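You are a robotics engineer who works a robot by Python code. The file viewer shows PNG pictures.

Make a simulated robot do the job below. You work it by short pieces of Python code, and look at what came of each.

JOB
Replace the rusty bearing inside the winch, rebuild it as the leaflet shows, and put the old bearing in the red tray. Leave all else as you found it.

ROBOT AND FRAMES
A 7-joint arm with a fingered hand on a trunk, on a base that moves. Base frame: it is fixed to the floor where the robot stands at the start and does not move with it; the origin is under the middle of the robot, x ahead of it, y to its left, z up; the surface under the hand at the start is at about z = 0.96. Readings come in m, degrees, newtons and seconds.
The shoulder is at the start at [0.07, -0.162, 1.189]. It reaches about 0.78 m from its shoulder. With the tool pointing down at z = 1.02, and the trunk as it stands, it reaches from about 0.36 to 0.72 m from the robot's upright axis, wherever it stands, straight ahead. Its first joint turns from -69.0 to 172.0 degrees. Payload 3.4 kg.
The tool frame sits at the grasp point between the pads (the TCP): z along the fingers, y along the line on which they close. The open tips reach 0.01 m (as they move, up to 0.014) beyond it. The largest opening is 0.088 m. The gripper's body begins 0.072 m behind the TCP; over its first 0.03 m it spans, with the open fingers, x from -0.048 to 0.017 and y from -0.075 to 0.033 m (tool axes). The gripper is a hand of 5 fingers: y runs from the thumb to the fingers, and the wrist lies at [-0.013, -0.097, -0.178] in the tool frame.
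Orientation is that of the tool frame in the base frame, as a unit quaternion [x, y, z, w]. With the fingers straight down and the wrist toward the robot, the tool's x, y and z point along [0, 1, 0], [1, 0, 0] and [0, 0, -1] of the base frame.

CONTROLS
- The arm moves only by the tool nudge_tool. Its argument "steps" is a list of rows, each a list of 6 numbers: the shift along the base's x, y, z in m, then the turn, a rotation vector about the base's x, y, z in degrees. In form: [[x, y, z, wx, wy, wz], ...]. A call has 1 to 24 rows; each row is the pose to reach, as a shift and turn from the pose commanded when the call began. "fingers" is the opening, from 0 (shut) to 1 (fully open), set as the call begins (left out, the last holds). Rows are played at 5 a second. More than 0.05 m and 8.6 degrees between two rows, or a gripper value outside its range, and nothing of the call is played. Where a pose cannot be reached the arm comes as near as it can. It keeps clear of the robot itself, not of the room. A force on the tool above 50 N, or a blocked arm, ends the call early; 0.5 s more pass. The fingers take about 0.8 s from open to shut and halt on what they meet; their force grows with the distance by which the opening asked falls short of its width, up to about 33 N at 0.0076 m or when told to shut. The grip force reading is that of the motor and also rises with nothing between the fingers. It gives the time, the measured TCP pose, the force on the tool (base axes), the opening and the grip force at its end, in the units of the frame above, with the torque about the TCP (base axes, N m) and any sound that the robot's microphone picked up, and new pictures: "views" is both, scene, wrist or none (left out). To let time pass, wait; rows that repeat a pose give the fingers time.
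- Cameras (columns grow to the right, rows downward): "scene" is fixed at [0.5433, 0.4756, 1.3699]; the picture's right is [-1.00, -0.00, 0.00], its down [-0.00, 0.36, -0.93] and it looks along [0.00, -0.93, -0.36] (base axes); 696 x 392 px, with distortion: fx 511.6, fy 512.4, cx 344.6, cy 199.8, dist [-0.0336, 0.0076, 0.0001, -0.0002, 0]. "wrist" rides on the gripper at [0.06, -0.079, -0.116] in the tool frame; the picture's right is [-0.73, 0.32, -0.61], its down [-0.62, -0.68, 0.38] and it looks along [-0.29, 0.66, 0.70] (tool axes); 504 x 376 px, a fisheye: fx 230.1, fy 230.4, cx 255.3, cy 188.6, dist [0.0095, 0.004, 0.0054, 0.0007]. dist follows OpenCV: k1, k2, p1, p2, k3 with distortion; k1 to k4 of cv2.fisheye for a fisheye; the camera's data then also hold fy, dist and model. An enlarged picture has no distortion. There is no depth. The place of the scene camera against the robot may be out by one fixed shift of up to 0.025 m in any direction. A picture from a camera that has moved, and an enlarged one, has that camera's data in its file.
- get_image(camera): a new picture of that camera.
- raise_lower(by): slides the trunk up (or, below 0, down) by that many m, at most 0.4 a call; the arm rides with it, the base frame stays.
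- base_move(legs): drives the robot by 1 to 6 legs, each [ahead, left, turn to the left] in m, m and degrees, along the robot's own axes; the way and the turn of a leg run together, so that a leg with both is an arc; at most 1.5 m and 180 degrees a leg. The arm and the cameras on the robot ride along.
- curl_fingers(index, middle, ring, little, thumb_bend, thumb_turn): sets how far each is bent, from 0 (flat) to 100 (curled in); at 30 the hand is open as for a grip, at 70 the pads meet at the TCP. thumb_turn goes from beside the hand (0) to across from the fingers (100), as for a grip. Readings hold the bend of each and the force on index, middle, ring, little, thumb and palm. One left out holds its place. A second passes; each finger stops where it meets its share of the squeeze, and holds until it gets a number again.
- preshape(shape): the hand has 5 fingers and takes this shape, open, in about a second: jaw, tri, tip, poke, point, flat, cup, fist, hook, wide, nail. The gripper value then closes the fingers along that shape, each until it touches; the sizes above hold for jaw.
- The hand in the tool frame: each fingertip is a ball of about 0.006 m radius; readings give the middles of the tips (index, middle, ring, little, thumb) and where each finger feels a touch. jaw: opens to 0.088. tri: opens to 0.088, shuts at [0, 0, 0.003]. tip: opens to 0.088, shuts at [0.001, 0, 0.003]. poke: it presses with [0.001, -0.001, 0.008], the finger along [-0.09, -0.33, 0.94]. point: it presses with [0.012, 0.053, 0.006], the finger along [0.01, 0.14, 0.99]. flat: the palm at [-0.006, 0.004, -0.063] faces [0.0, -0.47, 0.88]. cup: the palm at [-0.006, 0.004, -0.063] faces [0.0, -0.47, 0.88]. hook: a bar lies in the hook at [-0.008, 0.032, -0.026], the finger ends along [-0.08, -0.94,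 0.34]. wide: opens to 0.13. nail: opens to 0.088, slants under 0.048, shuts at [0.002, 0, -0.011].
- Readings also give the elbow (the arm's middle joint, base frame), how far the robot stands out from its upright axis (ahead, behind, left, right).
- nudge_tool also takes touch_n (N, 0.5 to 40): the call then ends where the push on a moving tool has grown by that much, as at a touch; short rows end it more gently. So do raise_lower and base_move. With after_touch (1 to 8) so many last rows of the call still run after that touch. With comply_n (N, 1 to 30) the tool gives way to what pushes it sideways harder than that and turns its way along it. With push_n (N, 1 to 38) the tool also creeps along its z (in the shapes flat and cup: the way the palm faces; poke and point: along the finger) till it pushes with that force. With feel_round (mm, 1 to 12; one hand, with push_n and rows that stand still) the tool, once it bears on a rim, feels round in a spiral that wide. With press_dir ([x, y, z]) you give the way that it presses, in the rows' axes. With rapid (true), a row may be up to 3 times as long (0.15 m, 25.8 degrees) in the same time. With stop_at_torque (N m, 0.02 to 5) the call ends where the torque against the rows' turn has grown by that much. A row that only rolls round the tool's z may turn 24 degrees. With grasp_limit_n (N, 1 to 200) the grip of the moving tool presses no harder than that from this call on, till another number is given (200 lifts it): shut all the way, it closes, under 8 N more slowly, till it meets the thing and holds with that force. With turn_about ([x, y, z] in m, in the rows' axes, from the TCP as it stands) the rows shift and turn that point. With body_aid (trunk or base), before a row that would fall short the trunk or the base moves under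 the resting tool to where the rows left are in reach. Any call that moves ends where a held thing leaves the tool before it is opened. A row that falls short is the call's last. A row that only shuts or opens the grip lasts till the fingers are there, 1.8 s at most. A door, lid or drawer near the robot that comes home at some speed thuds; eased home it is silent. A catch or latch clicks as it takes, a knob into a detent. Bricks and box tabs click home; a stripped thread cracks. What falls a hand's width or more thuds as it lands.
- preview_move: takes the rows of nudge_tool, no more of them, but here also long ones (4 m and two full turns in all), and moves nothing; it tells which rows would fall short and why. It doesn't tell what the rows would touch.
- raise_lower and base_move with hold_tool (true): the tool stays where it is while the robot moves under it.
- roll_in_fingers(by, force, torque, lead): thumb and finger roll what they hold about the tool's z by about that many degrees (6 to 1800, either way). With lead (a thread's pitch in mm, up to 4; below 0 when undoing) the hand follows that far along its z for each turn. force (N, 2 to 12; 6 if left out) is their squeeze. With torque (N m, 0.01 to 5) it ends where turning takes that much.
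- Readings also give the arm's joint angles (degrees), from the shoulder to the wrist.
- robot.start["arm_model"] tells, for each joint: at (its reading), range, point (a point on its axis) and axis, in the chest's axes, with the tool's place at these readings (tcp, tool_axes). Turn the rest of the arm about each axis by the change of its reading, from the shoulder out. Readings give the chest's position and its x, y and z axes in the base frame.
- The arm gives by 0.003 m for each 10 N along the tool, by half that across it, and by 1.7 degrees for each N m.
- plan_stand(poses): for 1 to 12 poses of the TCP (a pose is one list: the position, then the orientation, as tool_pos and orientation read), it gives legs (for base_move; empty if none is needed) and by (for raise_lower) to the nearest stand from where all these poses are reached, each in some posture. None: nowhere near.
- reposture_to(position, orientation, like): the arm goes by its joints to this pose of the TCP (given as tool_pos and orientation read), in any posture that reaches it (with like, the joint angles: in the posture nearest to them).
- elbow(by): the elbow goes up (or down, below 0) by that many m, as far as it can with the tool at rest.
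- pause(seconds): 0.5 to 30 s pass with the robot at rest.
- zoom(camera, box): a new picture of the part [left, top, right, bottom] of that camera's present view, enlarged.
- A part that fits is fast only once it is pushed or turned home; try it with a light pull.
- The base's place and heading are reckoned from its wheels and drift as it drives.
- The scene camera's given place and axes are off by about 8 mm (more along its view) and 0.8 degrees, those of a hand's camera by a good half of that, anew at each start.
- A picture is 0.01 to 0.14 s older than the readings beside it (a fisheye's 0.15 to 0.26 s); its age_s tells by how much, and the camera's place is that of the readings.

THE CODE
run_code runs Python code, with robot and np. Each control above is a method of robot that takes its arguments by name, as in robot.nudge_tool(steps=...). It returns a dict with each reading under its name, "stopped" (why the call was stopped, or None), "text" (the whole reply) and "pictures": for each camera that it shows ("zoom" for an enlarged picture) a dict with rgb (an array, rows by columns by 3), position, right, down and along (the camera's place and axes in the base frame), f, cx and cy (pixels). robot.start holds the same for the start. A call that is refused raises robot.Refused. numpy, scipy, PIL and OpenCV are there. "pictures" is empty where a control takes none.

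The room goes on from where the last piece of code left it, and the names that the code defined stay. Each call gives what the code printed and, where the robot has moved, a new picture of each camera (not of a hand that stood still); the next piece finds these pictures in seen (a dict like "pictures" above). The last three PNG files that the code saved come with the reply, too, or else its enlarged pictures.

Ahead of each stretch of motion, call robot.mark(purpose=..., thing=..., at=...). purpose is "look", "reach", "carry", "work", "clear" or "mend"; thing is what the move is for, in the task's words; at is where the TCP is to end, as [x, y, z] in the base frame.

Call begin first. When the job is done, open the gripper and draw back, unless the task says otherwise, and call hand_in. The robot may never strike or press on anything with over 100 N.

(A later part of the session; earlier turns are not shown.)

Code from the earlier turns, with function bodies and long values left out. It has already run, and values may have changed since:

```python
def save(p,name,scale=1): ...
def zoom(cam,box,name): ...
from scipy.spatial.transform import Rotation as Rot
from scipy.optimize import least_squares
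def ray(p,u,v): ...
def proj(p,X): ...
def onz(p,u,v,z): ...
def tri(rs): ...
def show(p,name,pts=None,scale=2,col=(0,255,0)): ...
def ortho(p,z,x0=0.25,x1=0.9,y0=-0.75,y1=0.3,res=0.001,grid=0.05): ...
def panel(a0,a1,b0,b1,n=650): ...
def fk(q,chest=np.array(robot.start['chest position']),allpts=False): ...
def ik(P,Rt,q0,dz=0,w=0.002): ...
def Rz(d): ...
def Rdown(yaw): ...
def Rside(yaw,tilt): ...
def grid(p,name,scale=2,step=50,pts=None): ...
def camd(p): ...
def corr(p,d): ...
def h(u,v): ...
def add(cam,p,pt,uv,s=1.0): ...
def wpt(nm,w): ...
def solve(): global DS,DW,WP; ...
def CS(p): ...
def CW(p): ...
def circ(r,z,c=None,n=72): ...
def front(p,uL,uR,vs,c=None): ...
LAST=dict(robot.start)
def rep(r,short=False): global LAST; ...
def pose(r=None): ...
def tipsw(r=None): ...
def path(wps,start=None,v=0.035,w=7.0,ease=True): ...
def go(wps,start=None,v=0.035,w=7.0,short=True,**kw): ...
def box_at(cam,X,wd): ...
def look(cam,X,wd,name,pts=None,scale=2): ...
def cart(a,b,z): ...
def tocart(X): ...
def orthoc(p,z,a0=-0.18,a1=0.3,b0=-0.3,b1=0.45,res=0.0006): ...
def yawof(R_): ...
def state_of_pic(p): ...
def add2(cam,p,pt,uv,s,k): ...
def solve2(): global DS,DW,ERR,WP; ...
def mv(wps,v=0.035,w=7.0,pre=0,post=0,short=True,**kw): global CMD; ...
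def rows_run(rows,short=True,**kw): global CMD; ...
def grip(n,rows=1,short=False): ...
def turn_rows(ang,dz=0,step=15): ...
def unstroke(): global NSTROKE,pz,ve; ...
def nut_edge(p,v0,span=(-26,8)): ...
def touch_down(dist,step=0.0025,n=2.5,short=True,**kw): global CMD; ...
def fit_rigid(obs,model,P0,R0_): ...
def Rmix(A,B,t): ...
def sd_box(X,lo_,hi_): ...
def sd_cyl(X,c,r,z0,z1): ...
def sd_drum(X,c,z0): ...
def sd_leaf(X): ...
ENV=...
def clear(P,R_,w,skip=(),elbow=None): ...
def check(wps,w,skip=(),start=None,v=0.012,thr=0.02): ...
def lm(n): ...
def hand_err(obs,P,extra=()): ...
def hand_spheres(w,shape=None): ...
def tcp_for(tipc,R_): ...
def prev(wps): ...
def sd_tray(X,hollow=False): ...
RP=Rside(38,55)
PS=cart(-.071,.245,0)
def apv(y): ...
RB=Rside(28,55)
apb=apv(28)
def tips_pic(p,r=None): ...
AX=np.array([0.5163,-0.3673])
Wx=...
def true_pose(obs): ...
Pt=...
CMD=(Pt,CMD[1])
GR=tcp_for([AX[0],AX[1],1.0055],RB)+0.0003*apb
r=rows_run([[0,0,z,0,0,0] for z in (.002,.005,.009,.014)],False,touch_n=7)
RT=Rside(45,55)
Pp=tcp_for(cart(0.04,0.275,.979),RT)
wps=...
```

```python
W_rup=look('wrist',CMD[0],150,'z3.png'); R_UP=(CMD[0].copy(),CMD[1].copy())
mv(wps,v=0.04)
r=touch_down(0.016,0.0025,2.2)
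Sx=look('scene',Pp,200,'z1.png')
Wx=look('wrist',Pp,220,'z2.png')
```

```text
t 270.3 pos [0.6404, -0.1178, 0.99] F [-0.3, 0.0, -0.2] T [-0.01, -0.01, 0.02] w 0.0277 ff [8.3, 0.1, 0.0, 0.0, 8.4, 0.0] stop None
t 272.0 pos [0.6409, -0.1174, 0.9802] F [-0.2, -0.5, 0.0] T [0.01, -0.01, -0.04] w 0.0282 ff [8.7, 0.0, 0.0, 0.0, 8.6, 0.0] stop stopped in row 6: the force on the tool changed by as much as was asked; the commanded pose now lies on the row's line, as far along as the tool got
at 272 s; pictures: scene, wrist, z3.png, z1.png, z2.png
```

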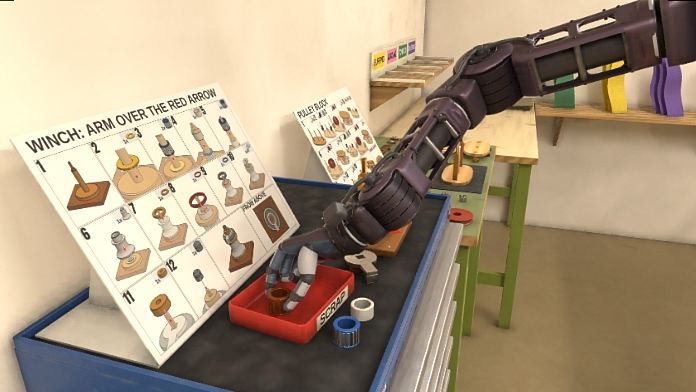

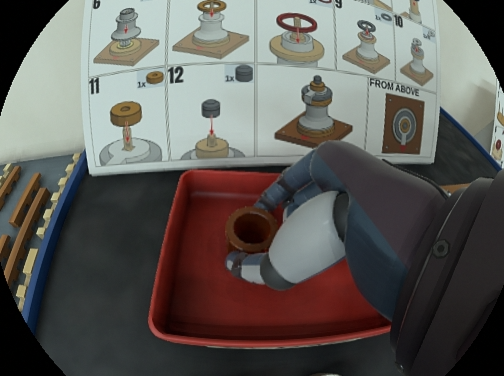

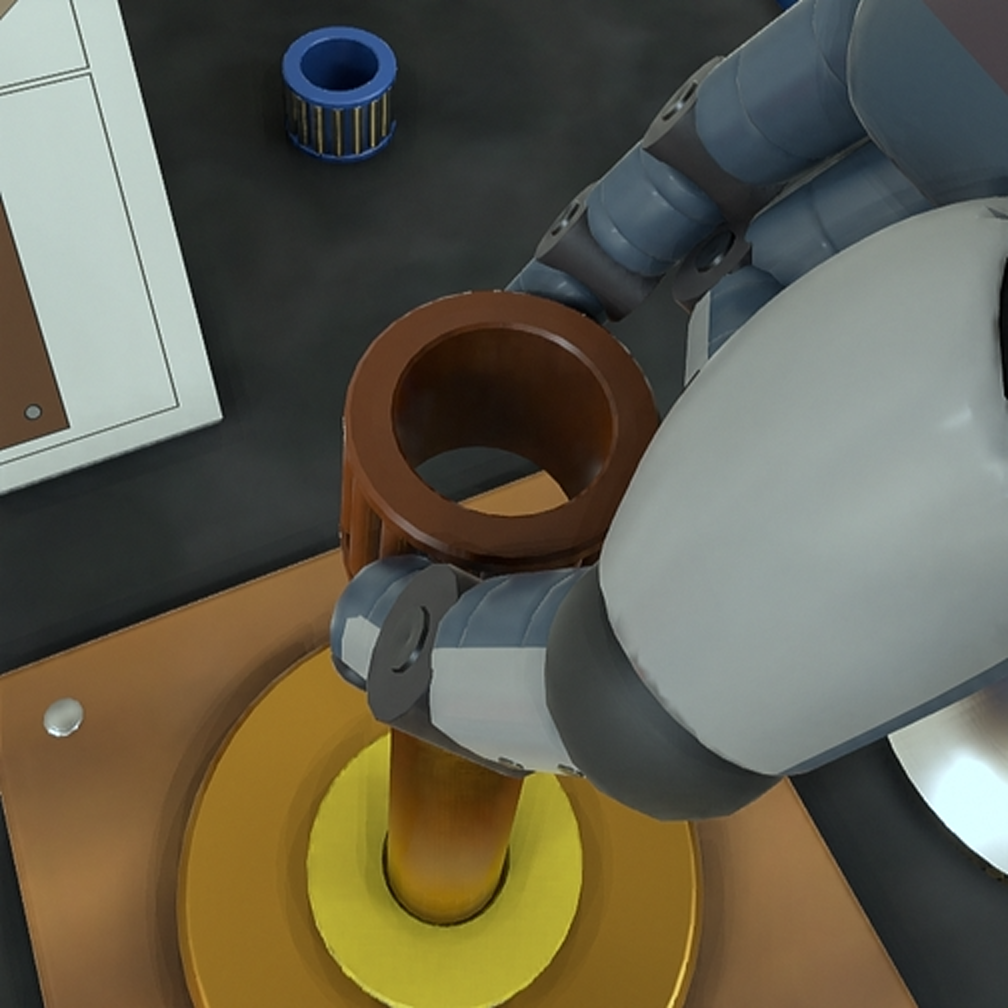

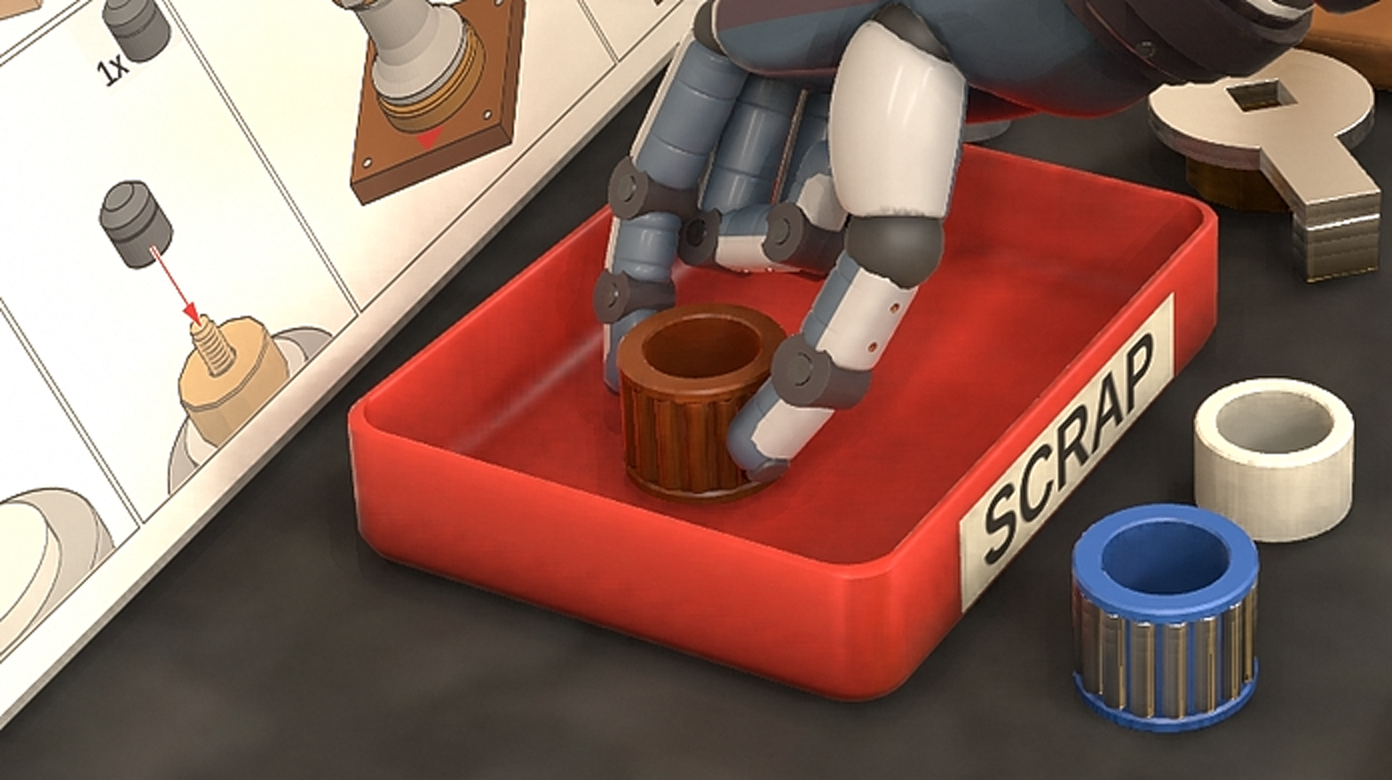

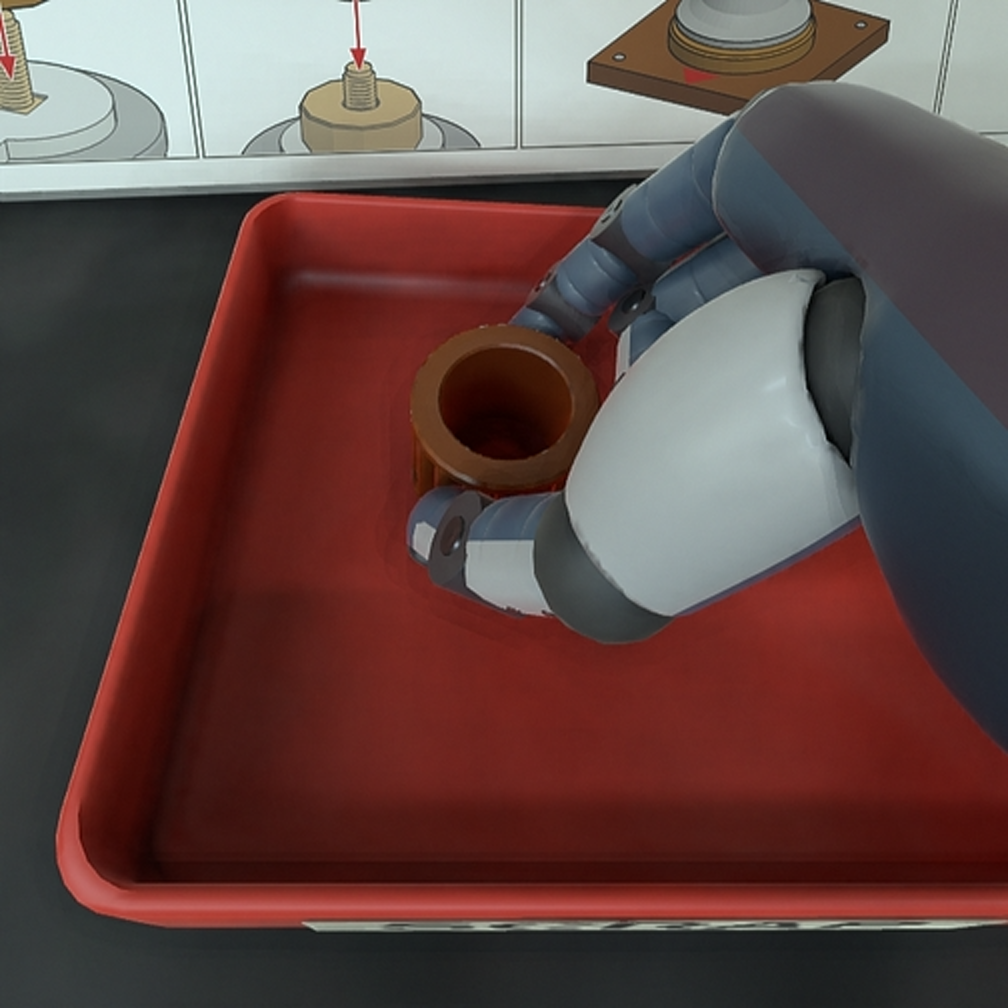

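```python
NB=np.array([0.7028,-0.4894]); print(tocart(np.r_[NB,0]))
ENV['tray']=sd_tray
ENV['new']=lambda X:sd_cyl(X,tocart(np.r_[NB,0])[:2],.017,.96,.986)
CH0=np.array(robot.start['chest position'])
def ikb(P,R_,q0,base):
    P2=np.array(P)-np.r_[base[:2],0]; q,e=ik(P2,R_,q0,base[2]); el=fk(q,CH0+np.array(base),True)[2][3]; return q,e,el
qh=np.array([80,60,-110,80,15,-50,150.]); ql=np.array([10,30,0,90,0,-60,100.])
for base in [(0,0,0.0),(0,0,0.06),(0.0,-0.12,0.16),(0.0,-0.12,0.08),(-0.03,-0.2,0.16),(0.03,-0.2,0.16),(0.05,-0.12,0.16),(0.08,-0.03,0.16),(0.12,-0.04,0.16)]:
  for yw in (10,20,30,40):
    Rn=Rside(yw,55); Pn_=tcp_for(np.r_[NB,0.975],Rn); out=[]
    for qs in (qh,ql):
        q,e,el=ikb(Pn_,Rn,qs,base)
        if e<0.003:
            c_=clear(Pn_,Rn,0.05,('cart','new'),el); k=min(c_,key=c_.get); out.append((q.round(0).tolist(),k,round(c_[k],3)))
    if out: print(base,yw,out)
print(robot.plan_stand(poses=[[float(x) for x in np.r_[tcp_for(np.r_[NB,0.975],Rside(25,55)),Rot.from_matrix(Rside(25,55)).as_quat()]]]))
```

```text
[ 0.2152 -0.0583  0.    ]
(0, 0, 0.0) 10 [([76.0, 38.0, -64.0, 27.0, 39.0, -47.0, 92.0], 'spindle', -0.021), ([69.0, 23.0, 19.0, 27.0, -23.0, -49.0, 67.0], 'spindle', -0.031)]
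(0, 0, 0.0) 20 [([75.0, 39.0, -62.0, 25.0, 50.0, -41.0, 74.0], 'spindle', -0.002), ([70.0, 35.0, -26.0, 25.0, 24.0, -46.0, 66.0], 'spindle', -0.006)]
(0.0, -0.12, 0.16) 10 [([56.0, 19.0, -32.0, 23.0, -5.0, -41.0, 110.0], 'spindle', -0.005), ([54.0, 14.0, -2.0, 23.0, -27.0, -39.0, 101.0], 'spindle', -0.008)]
(0.0, -0.12, 0.16) 20 [([54.0, 25.0, -41.0, 29.0, 11.0, -36.0, 100.0], 'spindle', 0.015), ([51.0, 19.0, -11.0, 29.0, -7.0, -36.0, 86.0], 'spindle', 0.01)]
(0.0, -0.12, 0.16) 30 [([57.0, 29.0, -55.0, 27.0, 34.0, -27.0, 85.0], 'spindle', 0.037), ([52.0, 23.0, -20.0, 27.0, 15.0, -30.0, 69.0], 'spindle', 0.033)]
(0.0, -0.12, 0.08) 10 [([61.0, 34.0, -58.0, 49.0, 18.0, -59.0, 116.0], 'spindle', 0.001), ([51.0, 9.0, 15.0, 49.0, -29.0, -56.0, 80.0], 'spindle', -0.023)]
(0.0, -0.12, 0.08) 20 [([60.0, 38.0, -58.0, 52.0, 25.0, -51.0, 107.0], 'spindle', 0.022), ([49.0, 25.0, -16.0, 52.0, 3.0, -56.0, 85.0], 'spindle', 0.012)]
(0.0, -0.12, 0.08) 30 [([61.0, 40.0, -60.0, 51.0, 35.0, -43.0, 94.0], 'drum', 0.035), ([53.0, 35.0, -37.0, 51.0, 25.0, -47.0, 83.0], 'drum', 0.028)]
(0.0, -0.12, 0.08) 40 [([62.0, 41.0, -63.0, 46.0, 51.0, -35.0, 74.0], 'drum', 0.034), ([55.0, 37.0, -38.0, 46.0, 40.0, -41.0, 64.0], 'drum', 0.028)]
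(0.03, -0.2, 0.16) 10 [([38.0, 8.0, -3.0, 56.0, -27.0, -59.0, 99.0], 'spindle', -0.008), ([38.0, 5.0, 2.0, 56.0, -31.0, -57.0, 96.0], 'spindle', -0.01)]
(0.03, -0.2, 0.16) 20 [([37.0, 19.0, -19.0, 60.0, -9.0, -56.0, 98.0], 'spindle', 0.021), ([36.0, 13.0, -6.0, 60.0, -15.0, -54.0, 89.0], 'spindle', 0.016)]
(0.03, -0.2, 0.16) 30 [([41.0, 30.0, -39.0, 61.0, 9.0, -49.0, 101.0], 'drum', 0.034), ([36.0, 22.0, -18.0, 61.0, 1.0, -50.0, 86.0], 'drum', 0.028)]
(0.03, -0.2, 0.16) 40 [([45.0, 36.0, -50.0, 59.0, 23.0, -39.0, 93.0], 'drum', 0.037), ([39.0, 29.0, -28.0, 59.0, 18.0, -42.0, 78.0], 'drum', 0.03)]
(0.05, -0.12, 0.16) 10 [([35.0, 17.0, -1.0, 58.0, -17.0, -55.0, 93.0], 'spindle', -0.014), ([36.0, 12.0, 9.0, 58.0, -23.0, -53.0, 87.0], 'spindle', -0.019)]
(0.05, -0.12, 0.16) 20 [([37.0, 33.0, -28.0, 60.0, 6.0, -50.0, 100.0], 'spindle', 0.02), ([34.0, 21.0, -4.0, 60.0, -5.0, -50.0, 83.0], 'spindle', 0.009)]
(0.05, -0.12, 0.16) 30 [([41.0, 40.0, -42.0, 58.0, 20.0, -40.0, 96.0], 'drum', 0.039), ([35.0, 31.0, -18.0, 58.0, 13.0, -44.0, 79.0], 'drum', 0.033)]
(0.05, -0.12, 0.16) 40 [([47.0, 44.0, -55.0, 54.0, 38.0, -29.0, 85.0], 'drum', 0.04), ([37.0, 36.0, -26.0, 54.0, 32.0, -36.0, 65.0], 'drum', 0.034)]
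(0.08, -0.03, 0.16) 10 [([35.0, 35.0, -18.0, 55.0, 4.0, -49.0, 99.0], 'spindle', -0.013), ([34.0, 22.0, 11.0, 55.0, -10.0, -48.0, 79.0], 'spindle', -0.025)]
(0.08, -0.03, 0.16) 20 [([38.0, 44.0, -35.0, 54.0, 20.0, -39.0, 97.0], 'spindle', 0.013), ([32.0, 33.0, -6.0, 54.0, 11.0, -43.0, 77.0], 'spindle', 0.003)]
(0.08, -0.03, 0.16) 30 [([44.0, 50.0, -52.0, 50.0, 39.0, -28.0, 87.0], 'spindle', 0.037), ([34.0, 40.0, -17.0, 50.0, 31.0, -36.0, 65.0], 'spindle', 0.029)]
(0.08, -0.03, 0.16) 40 [([46.0, 49.0, -54.0, 43.0, 70.0, -22.0, 51.0], 'drum', 0.043), ([37.0, 40.0, -15.0, 43.0, 51.0, -33.0, 36.0], 'drum', 0.039)]
(0.12, -0.04, 0.16) 10 [([22.0, 35.0, -7.0, 72.0, 1.0, -56.0, 97.0], 'spindle', -0.013), ([24.0, 20.0, 17.0, 72.0, -9.0, -55.0, 75.0], 'spindle', -0.028)]
(0.12, -0.04, 0.16) 20 [([25.0, 48.0, -26.0, 71.0, 16.0, -46.0, 101.0], 'spindle', 0.018), ([21.0, 38.0, -6.0, 71.0, 12.0, -49.0, 84.0], 'spindle', 0.009)]
(0.12, -0.04, 0.16) 30 [([29.0, 54.0, -38.0, 68.0, 29.0, -34.0, 94.0], 'leaf', 0.04), ([22.0, 45.0, -15.0, 68.0, 27.0, -40.0, 76.0], 'spindle', 0.036)]
(0.12, -0.04, 0.16) 40 [([40.0, 60.0, -59.0, 62.0, 50.0, -21.0, 81.0], 'drum', 0.043), ([25.0, 49.0, -21.0, 62.0, 47.0, -33.0, 57.0], 'drum', 0.036)]
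{'stopped': None, 'text': 'legs: [[0.15, -0.15, 0.0]]\nby: 0.0', 'legs': [[0.15, -0.15, 0.0]], 'by': 0.0, 'pictures': {}}
at 272 s; pictures: scene, wrist
```

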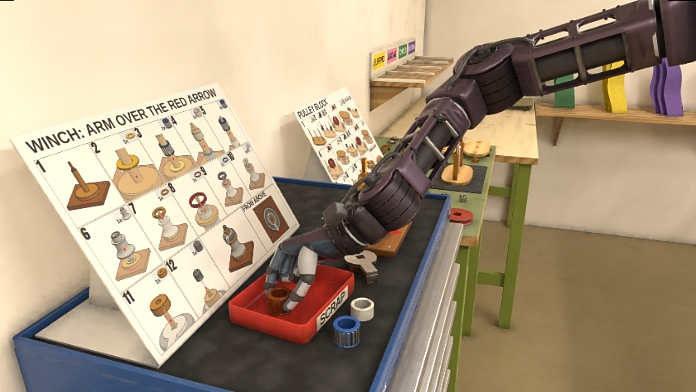

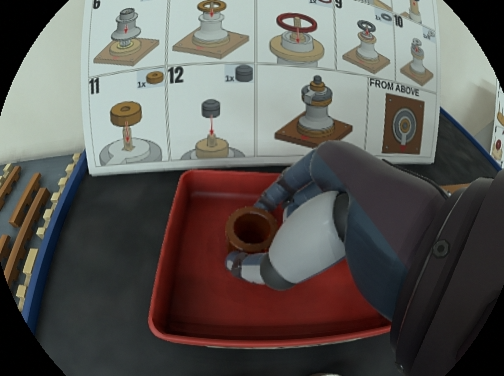

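```python
BASE=np.array([0.01,-0.18,0.0])
RN=Rside(33,55); apn=apv(33); GN=tcp_for(np.r_[NB,0.9755],RN)
print(ikb(GN,RN,qh,(0.01,-0.18,0.16)))
robot.mark(purpose='clear',thing='rusty bearing',at=[0.59,-0.19,1.15])
P=CMD[0]
wa=[(P+[-0.002,-0.002,0.025],None,0.015),(P+[-0.015,-0.018,0.08],Rside(42,55),0.03),(np.array([0.59,-0.19,1.15]),RN,0.035)]
check(wa,0.05); check([(np.array([0.60,-0.37,1.15]),RN)],0.05,start=(np.array([0.59,-0.19,1.15]),RN),thr=0.04)
mv(wa,pre=1,fingers=0.58)
Sx=look('scene',cart(0.04,0.275,.975),200,'z1.png')
robot.mark(purpose='reach',thing='new bearing',at=[float(x) for x in GN])
r=rep(robot.base_move(legs=[[0.01,-0.18,0]]))
Wx=look('wrist',[0.60,-0.42,1.0],300,'z2.png',np.vstack([circ(.0168,.986,NB,24),[lm(n) for n in 'ABCD']]))
```

```text
(array([ 48.3795,  30.6328, -46.6113,  48.4938,  18.6442, -38.9431,  95.2622]), np.float64(1.180921900998513e-05), array([ 0.2998, -0.4815,  1.1802]))
{'cart': (0.0164, 0.0), 'tray': (-0.0156, 0.0)}
{}
t 275.1 pos [0.5914, -0.1885, 1.152] F [0.3, -0.1, 0.7] T [-0.03, 0.01, -0.03] w 0.0507 ff [0.1, 0.1, 0.0, 0.1, 0.1, 0.0] stop None
time: 277.2
tool_pos: [0.6035, -0.3733, 1.15]
orientation: [0.916, 0.267, 0.287, -0.086]
ft_force: [0.7, 1.2, 0.1]
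torque: [-0.01, 0.02, 0.02]
gripper_width: 0.0507
gripper_force: 0.1
shape: tip
bend: [47.0, 93.0, 95.0, 97.0, 47.0, 100.0]
finger forces: [0.0, 0.0, 0.1, 0.0, 0.0, 0.1]
fingertips: [[0.0006, 0.0314, 0.0028], [-0.0069, -0.0031, -0.0401], [-0.021, -0.0062, -0.0471], [-0.0303, -0.0072, -0.0518], [-0.0003, -0.0316, 0.0016]]
joint angles: [89.5, 48.6, -102.1, 108.9, 35.3, -75.6, 142.2]
elbow: [0.3084, -0.5585, 1.3451]
trunk travel left (down, up): [-0.839, 0.101]
robot x, y, heading: [0.0086, -0.1815, 0.1]
stands out: [0.62, 0.261, 0.261, 0.446]
chest position: [0.0123, -0.1881, 1.3532]
chest axes: [[1.0, 0.0015, -0.0009], [-0.0015, 1.0, 0.0027], [0.0009, -0.0027, 1.0]]
at 277 s; pictures: scene, wrist, z1.png, z2.png
```

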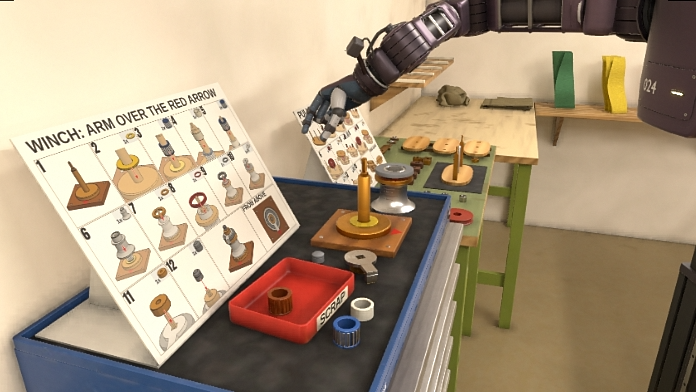

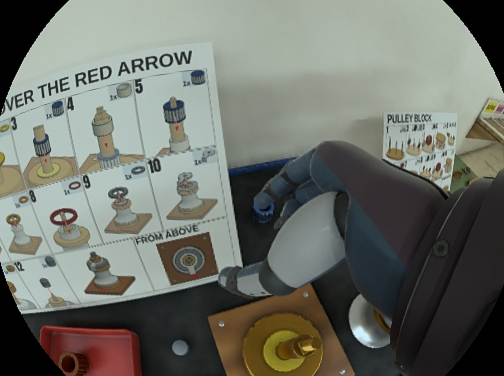

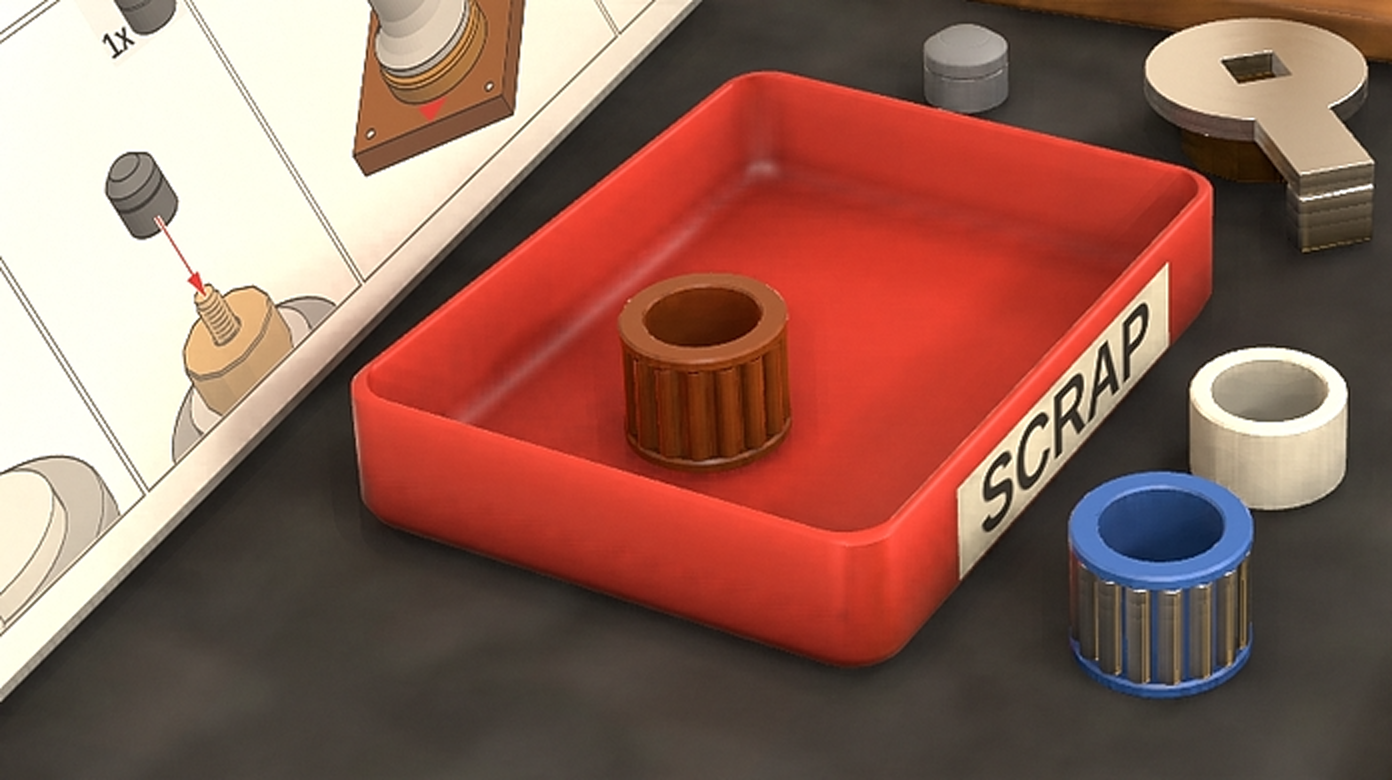

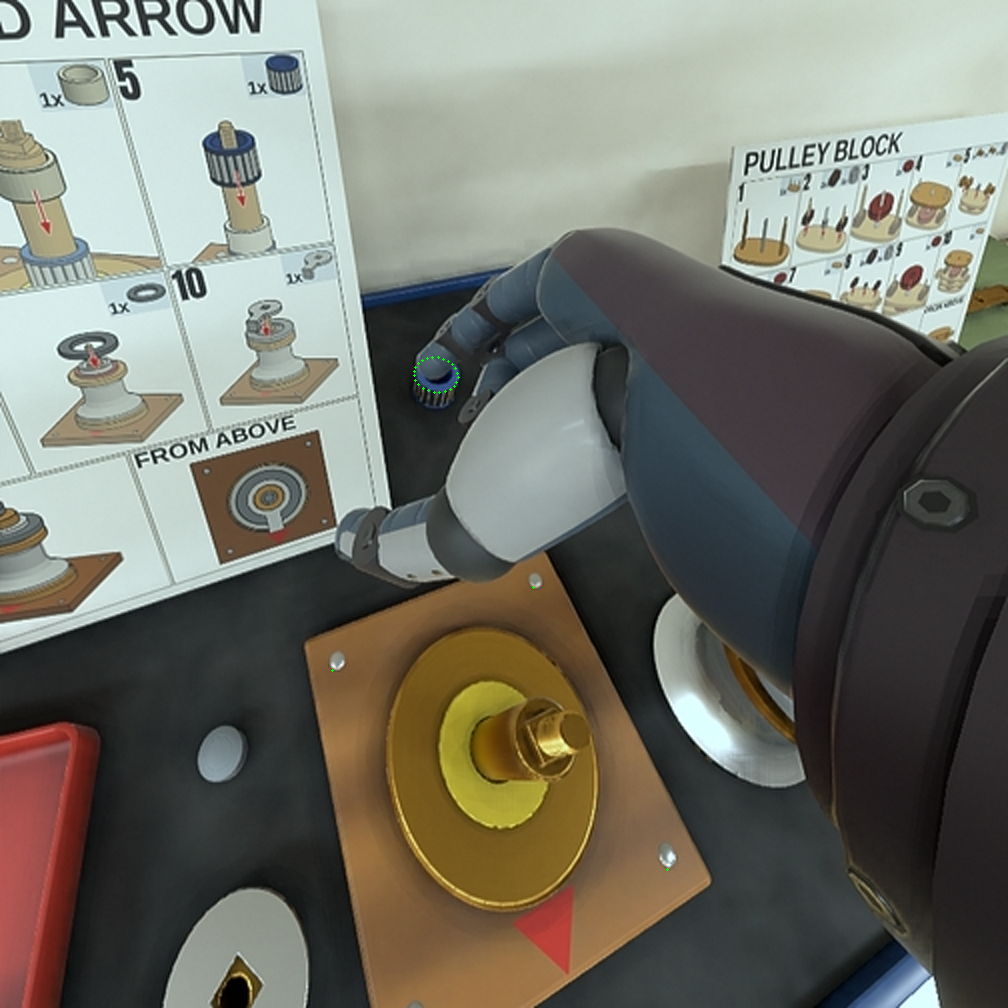

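```python
def hand_err(obs,P,extra=(),sp=0.005):
    def r(e):
        out=[]
        for p,n,uv in obs:
            X=lm(n) if isinstance(n,str) else n
            out+=list(proj(CW(p),P+Rot.from_rotvec(-e[3:]).apply(X-P-e[:3]))[0]-h(*uv))
        for p,X,uv in extra: out+=list((proj(CS(p),P+e[:3]+Rot.from_rotvec(e[3:]).apply(X-P))[0]-h(*uv))/1.5)
        return np.r_[np.array(out)/0.6,e[:3]/sp,e[3:]/np.radians(0.25)]
    s=least_squares(r,np.zeros(6),x_scale=[1e-3]*3+[1e-2]*3)
    print('err mm',(s.x[:3]*1000).round(2),'deg',np.degrees(s.x[3:]).round(2),'res',s.fun[:-6].round(1)); return s.x
Pt,e=true_pose([(Wx,'A',(337,661)),(Wx,'D',(535,581)),(Wx,'C',(667,855)),(Wx,'stud',(574,731)),(Wx,'tip',(569,976))])
CMD=(Pt,CMD[1])
wps=[(np.array([0.635,-0.47,1.125]),RN),(np.array([0.665,-0.507,1.06]),RN),(GN-0.028*apn+[0,0,0.018],RN,0.02)]
check(wps+[(GN,RN)],0.056,thr=0.04); prev(wps+[(GN,RN)])
q=np.array(LAST['joint angles'])
for rw in path(wps+[(GN,RN)],CMD,0.04):
    P_=CMD[0]+rw[:3]; q,e_,el=ikb(P_,RN,q,(0.012,-0.185,0.164)); c_=clear(P_,RN,0.056,('cart','new'),el); k=min(c_,key=c_.get); print(q.round(0),k,round(c_[k],3))
```

```text
err mm [-2.31  4.12  1.38] deg [-0.02 -0.16 -0.09] res [-0.1  0.2  0.2 -0.3  0.5  0.2  0.2  0.2 -0.8 -0.3]
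true [ 0.6014 -0.3691  1.1509] CMD [ 0.59 -0.19  1.15] read [ 0.6035 -0.3733  1.15  ]
{'cart': (0.007, 0.96), 'new': (0.009, 0.96)}
every row is in reach

[  89.   50. -103.  108.   35.  -72.  141.] spindle 0.068
[ 82.  54. -94. 103.  33. -68. 133.] spindle 0.076
[ 74.  56. -85.  97.  33. -63. 125.] leaf 0.084
[ 64.  55. -74.  89.  31. -59. 118.] leaf 0.076
[ 55.  50. -62.  80.  28. -54. 109.] leaf 0.064
[ 49.  46. -53.  74.  24. -52. 103.] leaf 0.06
[ 44.  41. -45.  70.  21. -51.  98.] leaf 0.057
[ 41.  36. -37.  66.  17. -49.  93.] leaf 0.056
[ 40.  29. -29.  57.  13. -45.  86.] drum 0.041
[ 43.  25. -27.  49.  10. -41.  84.] drum 0.035
at 277 s; pictures: scene, wrist
```

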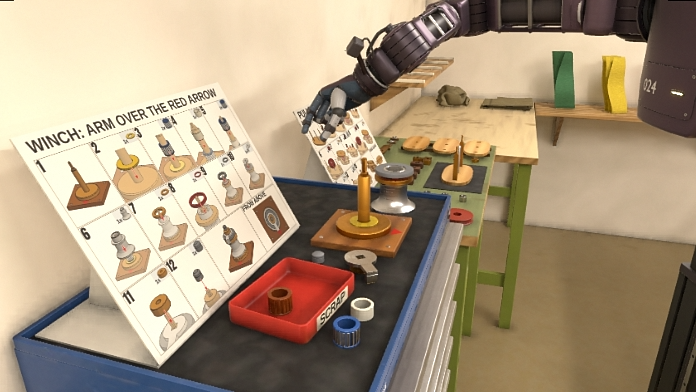

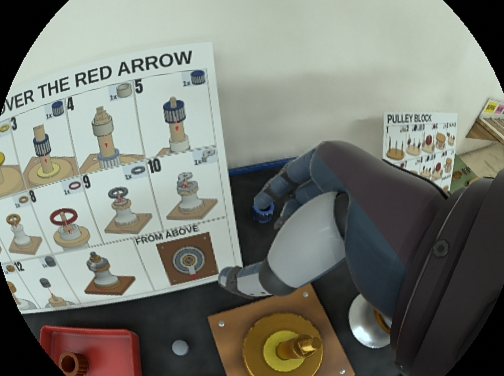

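```python
mv(wps,v=0.035,fingers=0.65,short=False)
Wx=look('wrist',np.r_[NB,0.98],130,'z2.png',circ(.0168,.986,NB,36))
Sx=look('scene',[0.56,-0.45,1.07],260,'z1.png')
```

```text
time: 279.6
tool_pos: [0.6795, -0.5081, 0.9957]
orientation: [0.916, 0.268, 0.287, -0.086]
ft_force: [-0.1, -0.4, 0.0]
torque: [0.01, 0.03, -0.04]
gripper_width: 0.0564
gripper_force: 0.1
shape: tip
bend: [44.0, 93.0, 95.0, 97.0, 45.0, 99.0]
finger forces: [0.0, 0.1, 0.0, 0.0, 0.0, 0.1]
fingertips: [[0.0007, 0.0337, 0.003], [-0.0069, -0.0031, -0.0401], [-0.021, -0.0062, -0.0471], [-0.0303, -0.0072, -0.0518], [-0.0012, -0.0342, 0.0018]]
joint angles: [70.6, 43.1, -103.1, 61.3, 29.8, -34.1, 133.1]
elbow: [0.3088, -0.5364, 1.265]
joints allow a turn about the tool's z of: [50.0, -70.0]
trunk travel left (down, up): [-0.839, 0.101]
robot x, y, heading: [0.0086, -0.1815, 0.1]
stands out: [0.698, 0.261, 0.261, 0.421]
chest position: [0.0122, -0.186, 1.3532]
chest axes: [[1.0, 0.0015, -0.0011], [-0.0015, 1.0, 0.0019], [0.0011, -0.0019, 1.0]]
at 280 s; pictures: scene, wrist, z2.png, z1.png
```

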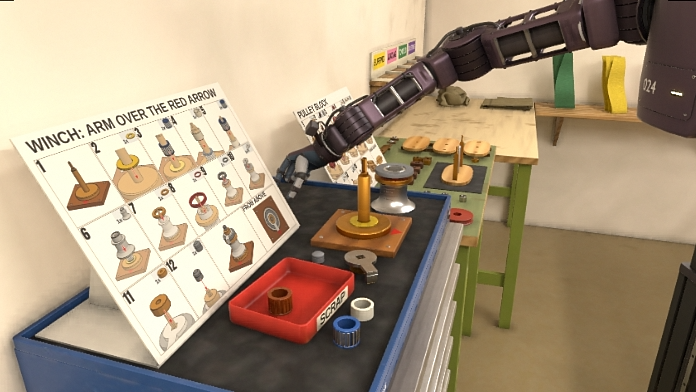

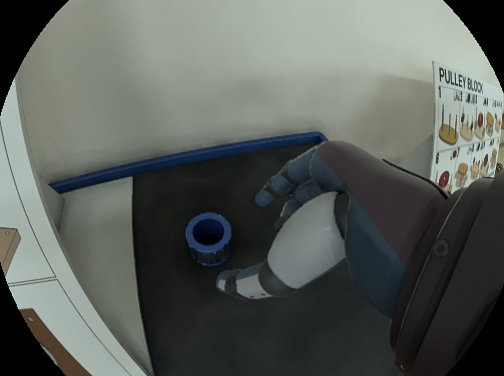

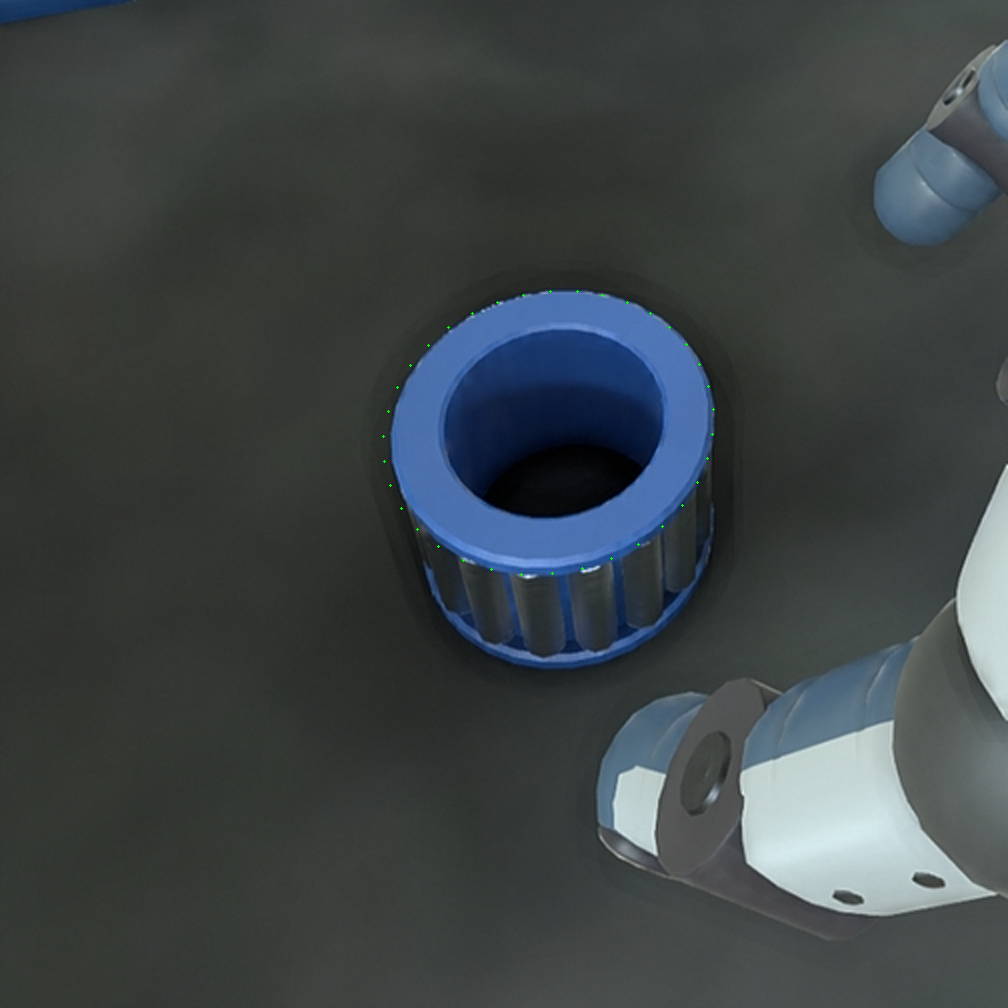

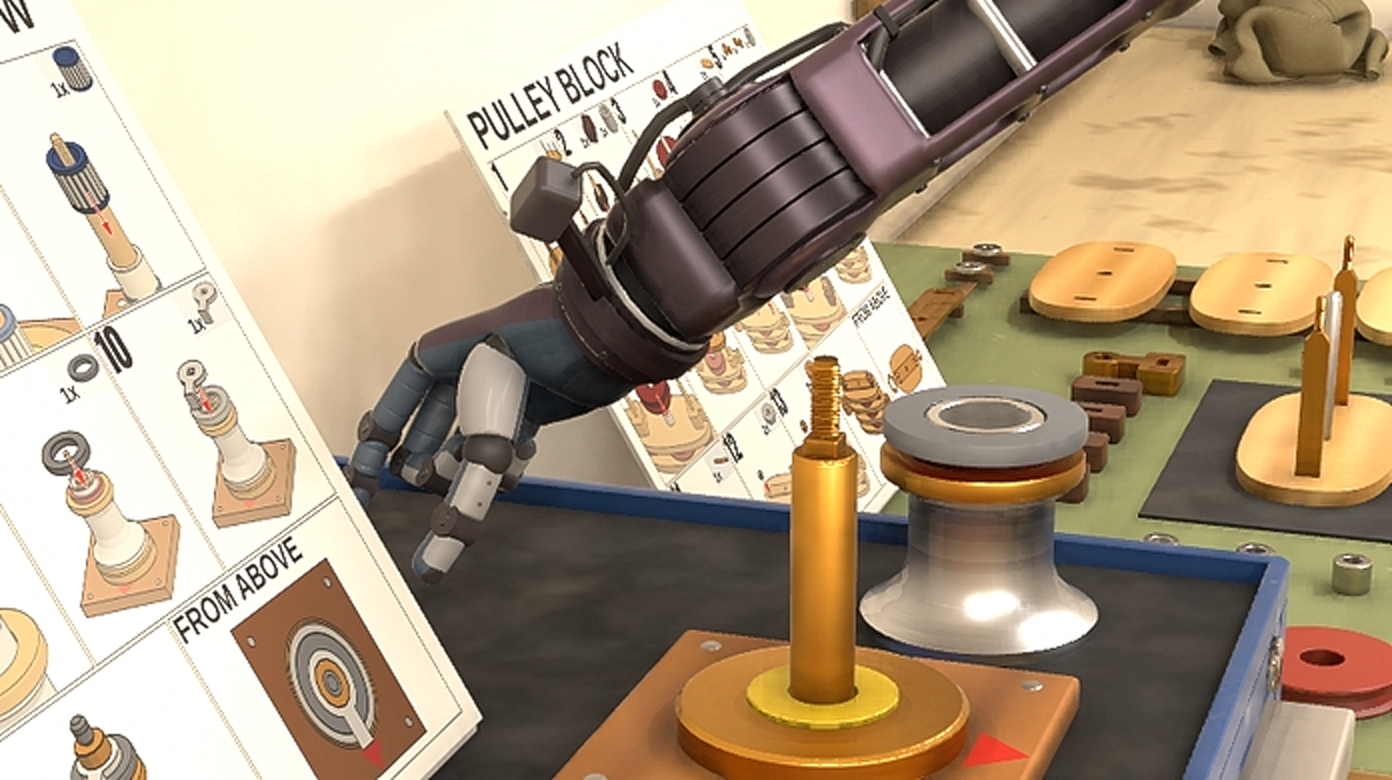

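```python
def fit_circle(p,pts2x,r,c0,n=(0,0,1),free_r=False,z=None):
    n=np.array(n,float); R_=[ray(p,*h(*q)) for q in pts2x]
    def f(x):
        c=x[:3].copy(); rr=x[3] if free_r else r
        if z is not None: c[2]=z
        return [np.linalg.norm(o+d*((c-o)@n)/(d@n)-c)-rr for o,d in R_]+[1e-3*(x[3]-r)]+([1e-3*(x[2]-z)] if z is not None else [])
    s=least_squares(f,np.r_[c0,r],x_scale=1e-3); c=s.x[:3].copy()
    if z is not None: c[2]=z
    print('centre',c,'r %.4f'%s.x[3],'res mm',(s.fun[:len(pts2x)]*1000).round(2)); return c
def intool(p,X): P,R_=state_of_pic(p); return R_.T@(X-P)
c1=fit_circle(CW(Wx),[(391,435),(713,410),(560,291),(545,566),(437,340),(675,330),(665,520),(430,522)],.0168,np.r_[NB,.986])
c1b=fit_circle(CW(Wx),[(440,432),(665,415),(560,324),(548,518),(473,362),(637,352),(630,485),(470,495)],.0117,np.r_[NB,.986])
c2=fit_circle(CW(W_rup),[(344,425),(500,291),(490,559),(390,335),(620,345),(388,515),(600,528)],.0168,[.516,-.367,1.14])
c2b=fit_circle(CW(W_rup),[(392,425),(613,425),(500,322),(503,516),(425,355),(583,355),(425,490),(580,490)],.0117,[.516,-.367,1.14])
print('rusty ring in tool',intool(W_rup,c2),intool(W_rup,c2b),'expected', RB.T@np.array([0,0,1.016-1.0055])+[0,0,.003])
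print('pic pose',state_of_pic(Wx)[0],'CMD',CMD[0])
```

```text
centre [ 0.7048 -0.4909  0.9826] r 0.0168 res mm [ 0.12 -0.05 -0.09  0.03  0.13 -0.03  0.16 -0.26]
centre [ 0.7044 -0.4906  0.9837] r 0.0117 res mm [-0.01 -0.03  0.19 -0.   -0.21 -0.01 -0.07  0.14]
centre [ 0.5184 -0.3706  1.1377] r 0.0168 res mm [ 0.24  0.27  0.07 -0.58  0.11  0.16 -0.3 ]
centre [ 0.5164 -0.3686  1.1423] r 0.0117 res mm [ 0.02 -0.14  0.33 -0.02 -0.55  0.16  0.35 -0.21]
rusty ring in tool [ 0.002   0.0023 -0.0035] [ 0.0039 -0.0004 -0.0077] expected [ 0.006   0.     -0.0056]
pic pose [ 0.6801 -0.5088  0.9967] CMD [ 0.6779 -0.5056  0.996 ]
at 280 s; pictures: none, as the robot has not moved
```

```python
c1=fit_circle(CW(Wx),[(391,435),(713,410),(560,291),(545,566),(437,340),(675,330),(665,520),(430,522)],.0168,np.r_[NB,.986],free_r=True,z=0.9845)
d=c1-state_of_pic(Wx)[0]
GN=tcp_for(CMD[0]+d-[0,0,0.0098],RN); print(GN)
mv([(GN-0.008*apn+[0,0,.002],RN),(GN,RN)],v=0.011,fingers=0.58)
Wq=look('wrist',np.r_[NB,0.98],130,'z1.png')
r=grip(8)
Wx=look('wrist',np.r_[NB,0.98],130,'z2.png')
```

```text
centre [ 0.7037 -0.4904  0.9845] r 0.0166 res mm [ 0.11 -0.05 -0.09  0.03  0.13 -0.03  0.15 -0.26]
[ 0.7001 -0.4881  0.9764]
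t 281.0 pos [0.7026, -0.4896, 0.976] F [0.4, 0.1, 0.2] T [0.02, -0.07, 0.03] w 0.0505 ff [0.0, 0.0, 0.1, 0.1, 0.0, 0.1] stop None
time: 282.8
tool_pos: [0.7025, -0.4899, 0.976]
orientation: [0.916, 0.269, 0.287, -0.084]
ft_force: [-0.5, 1.0, -0.9]
mean force: [0.04, -0.03, 0.29]
torque: [-0.02, -0.01, 0.03]
gripper_width: 0.0287
gripper_force: 7.3
shape: tip
bend: [58.0, 97.0, 98.0, 99.0, 56.0, 100.0]
finger forces: [7.2, 0.0, 0.0, 0.0, 7.1, 0.1]
fingertips: [[-0.0003, 0.019, 0.0032], [-0.0074, -0.0029, -0.0443], [-0.0209, -0.0066, -0.0501], [-0.0303, -0.006, -0.0552], [-0.0002, -0.0218, 0.0025]]
touch: [[0.0003, 0.0154, 0.0026], -, -, -, [-0.0003, -0.0174, 0.0016]]
joint angles: [68.2, 34.9, -102.7, 48.5, 32.9, -30.0, 130.2]
elbow: [0.3321, -0.5007, 1.2466]
joints allow a turn about the tool's z of: [40.0, -40.0]
trunk travel left (down, up): [-0.839, 0.101]
robot x, y, heading: [0.0086, -0.1815, 0.1]
stands out: [0.711, 0.261, 0.261, 0.382]
chest position: [0.0123, -0.186, 1.3532]
chest axes: [[1.0, 0.0016, -0.0012], [-0.0016, 1.0, 0.0019], [0.0012, -0.0019, 1.0]]
at 283 s; pictures: scene, wrist, z1.png, z2.png
```

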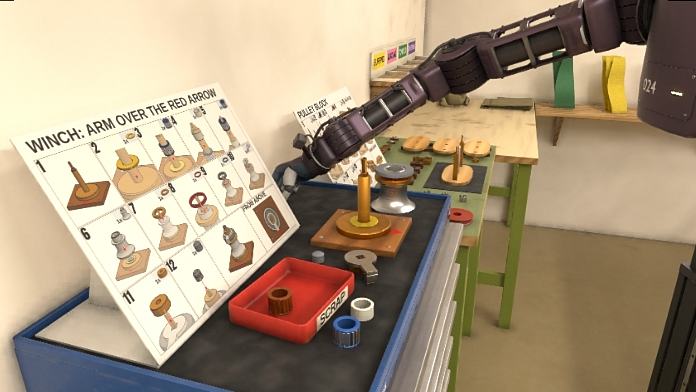

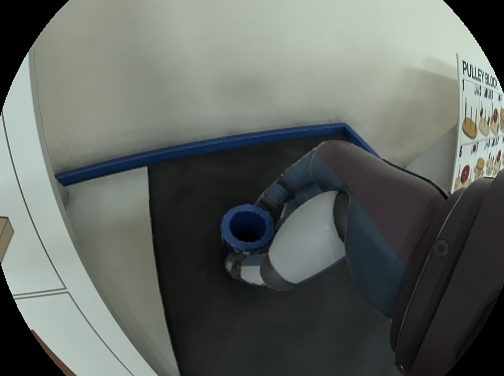

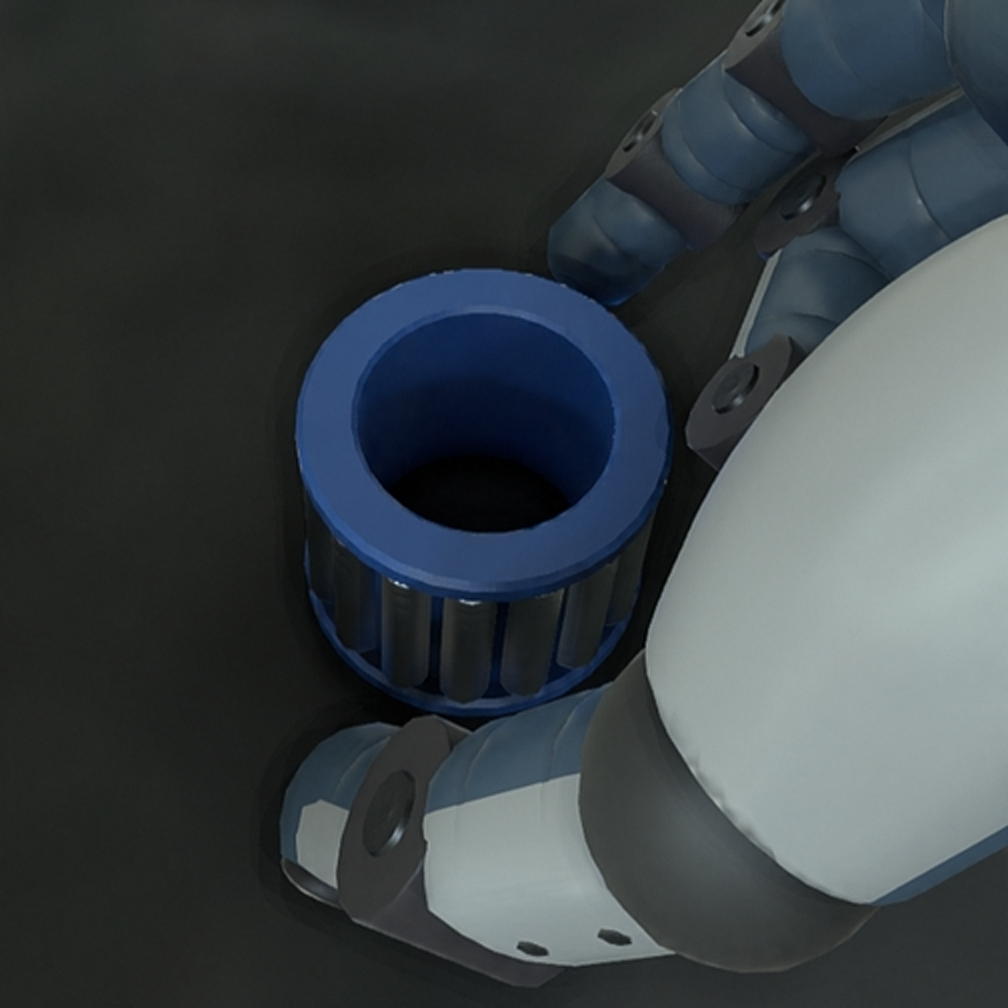

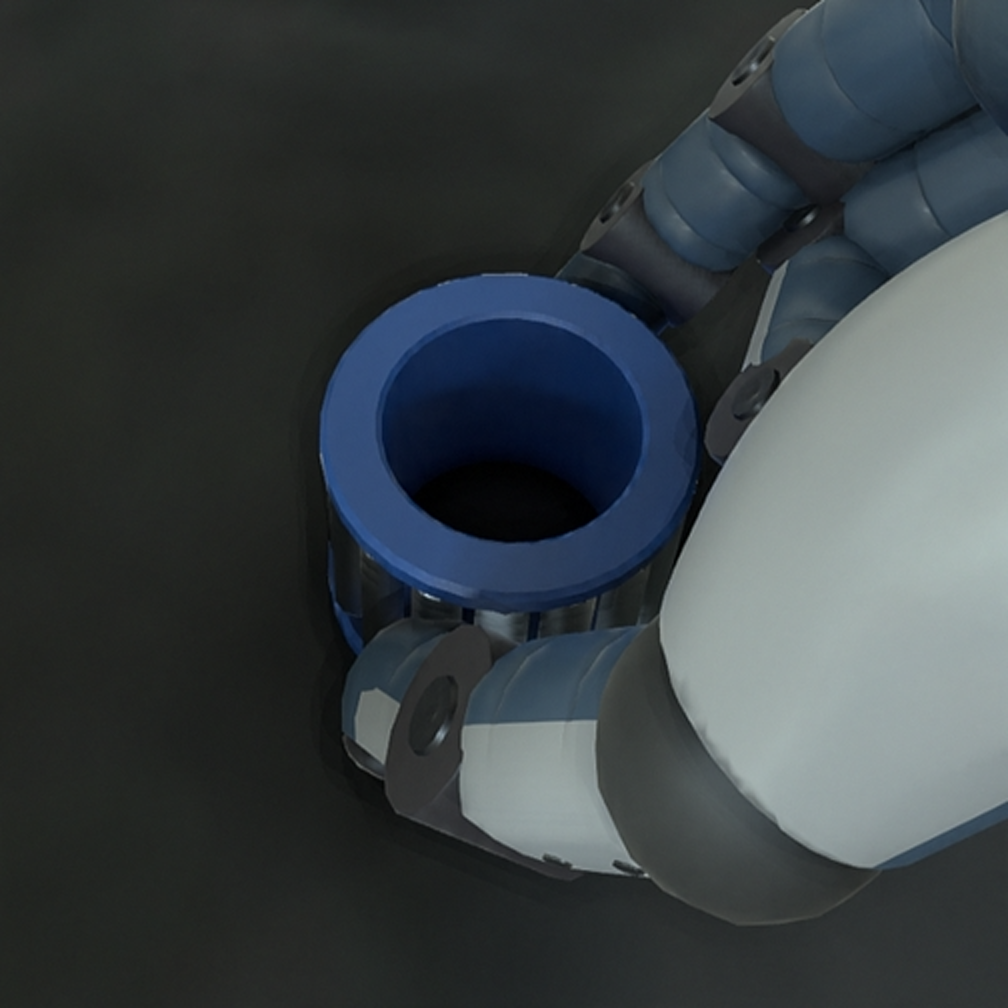

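```python
del ENV['new']
RB=Rside(36,55); apb=apv(36)
UP=tcp_for([AX[0],AX[1],1.128],RB)
robot.mark(purpose='carry',thing='new bearing',at=[float(x) for x in tcp_for([AX[0],AX[1],1.0055],RB)])
P=CMD[0]
wps=[(P+[-0.003,-0.003,0.02],None,0.015),(np.array([0.665,-0.495,1.07]),RN),(np.array([0.60,-0.445,1.135]),Rside(34,55)),(UP+[0.012,-0.012,0.012],RB),(UP,RB,0.015)]
check(wps,0.03,thr=0.04); prev(wps+[(UP-[0,0,.123],RB)])
```

```text
{'cart': (0.0086, 0.0), 'spindle': (0.0157, 0.96)}
every row is in reach
at 283 s; pictures: scene, wrist
```

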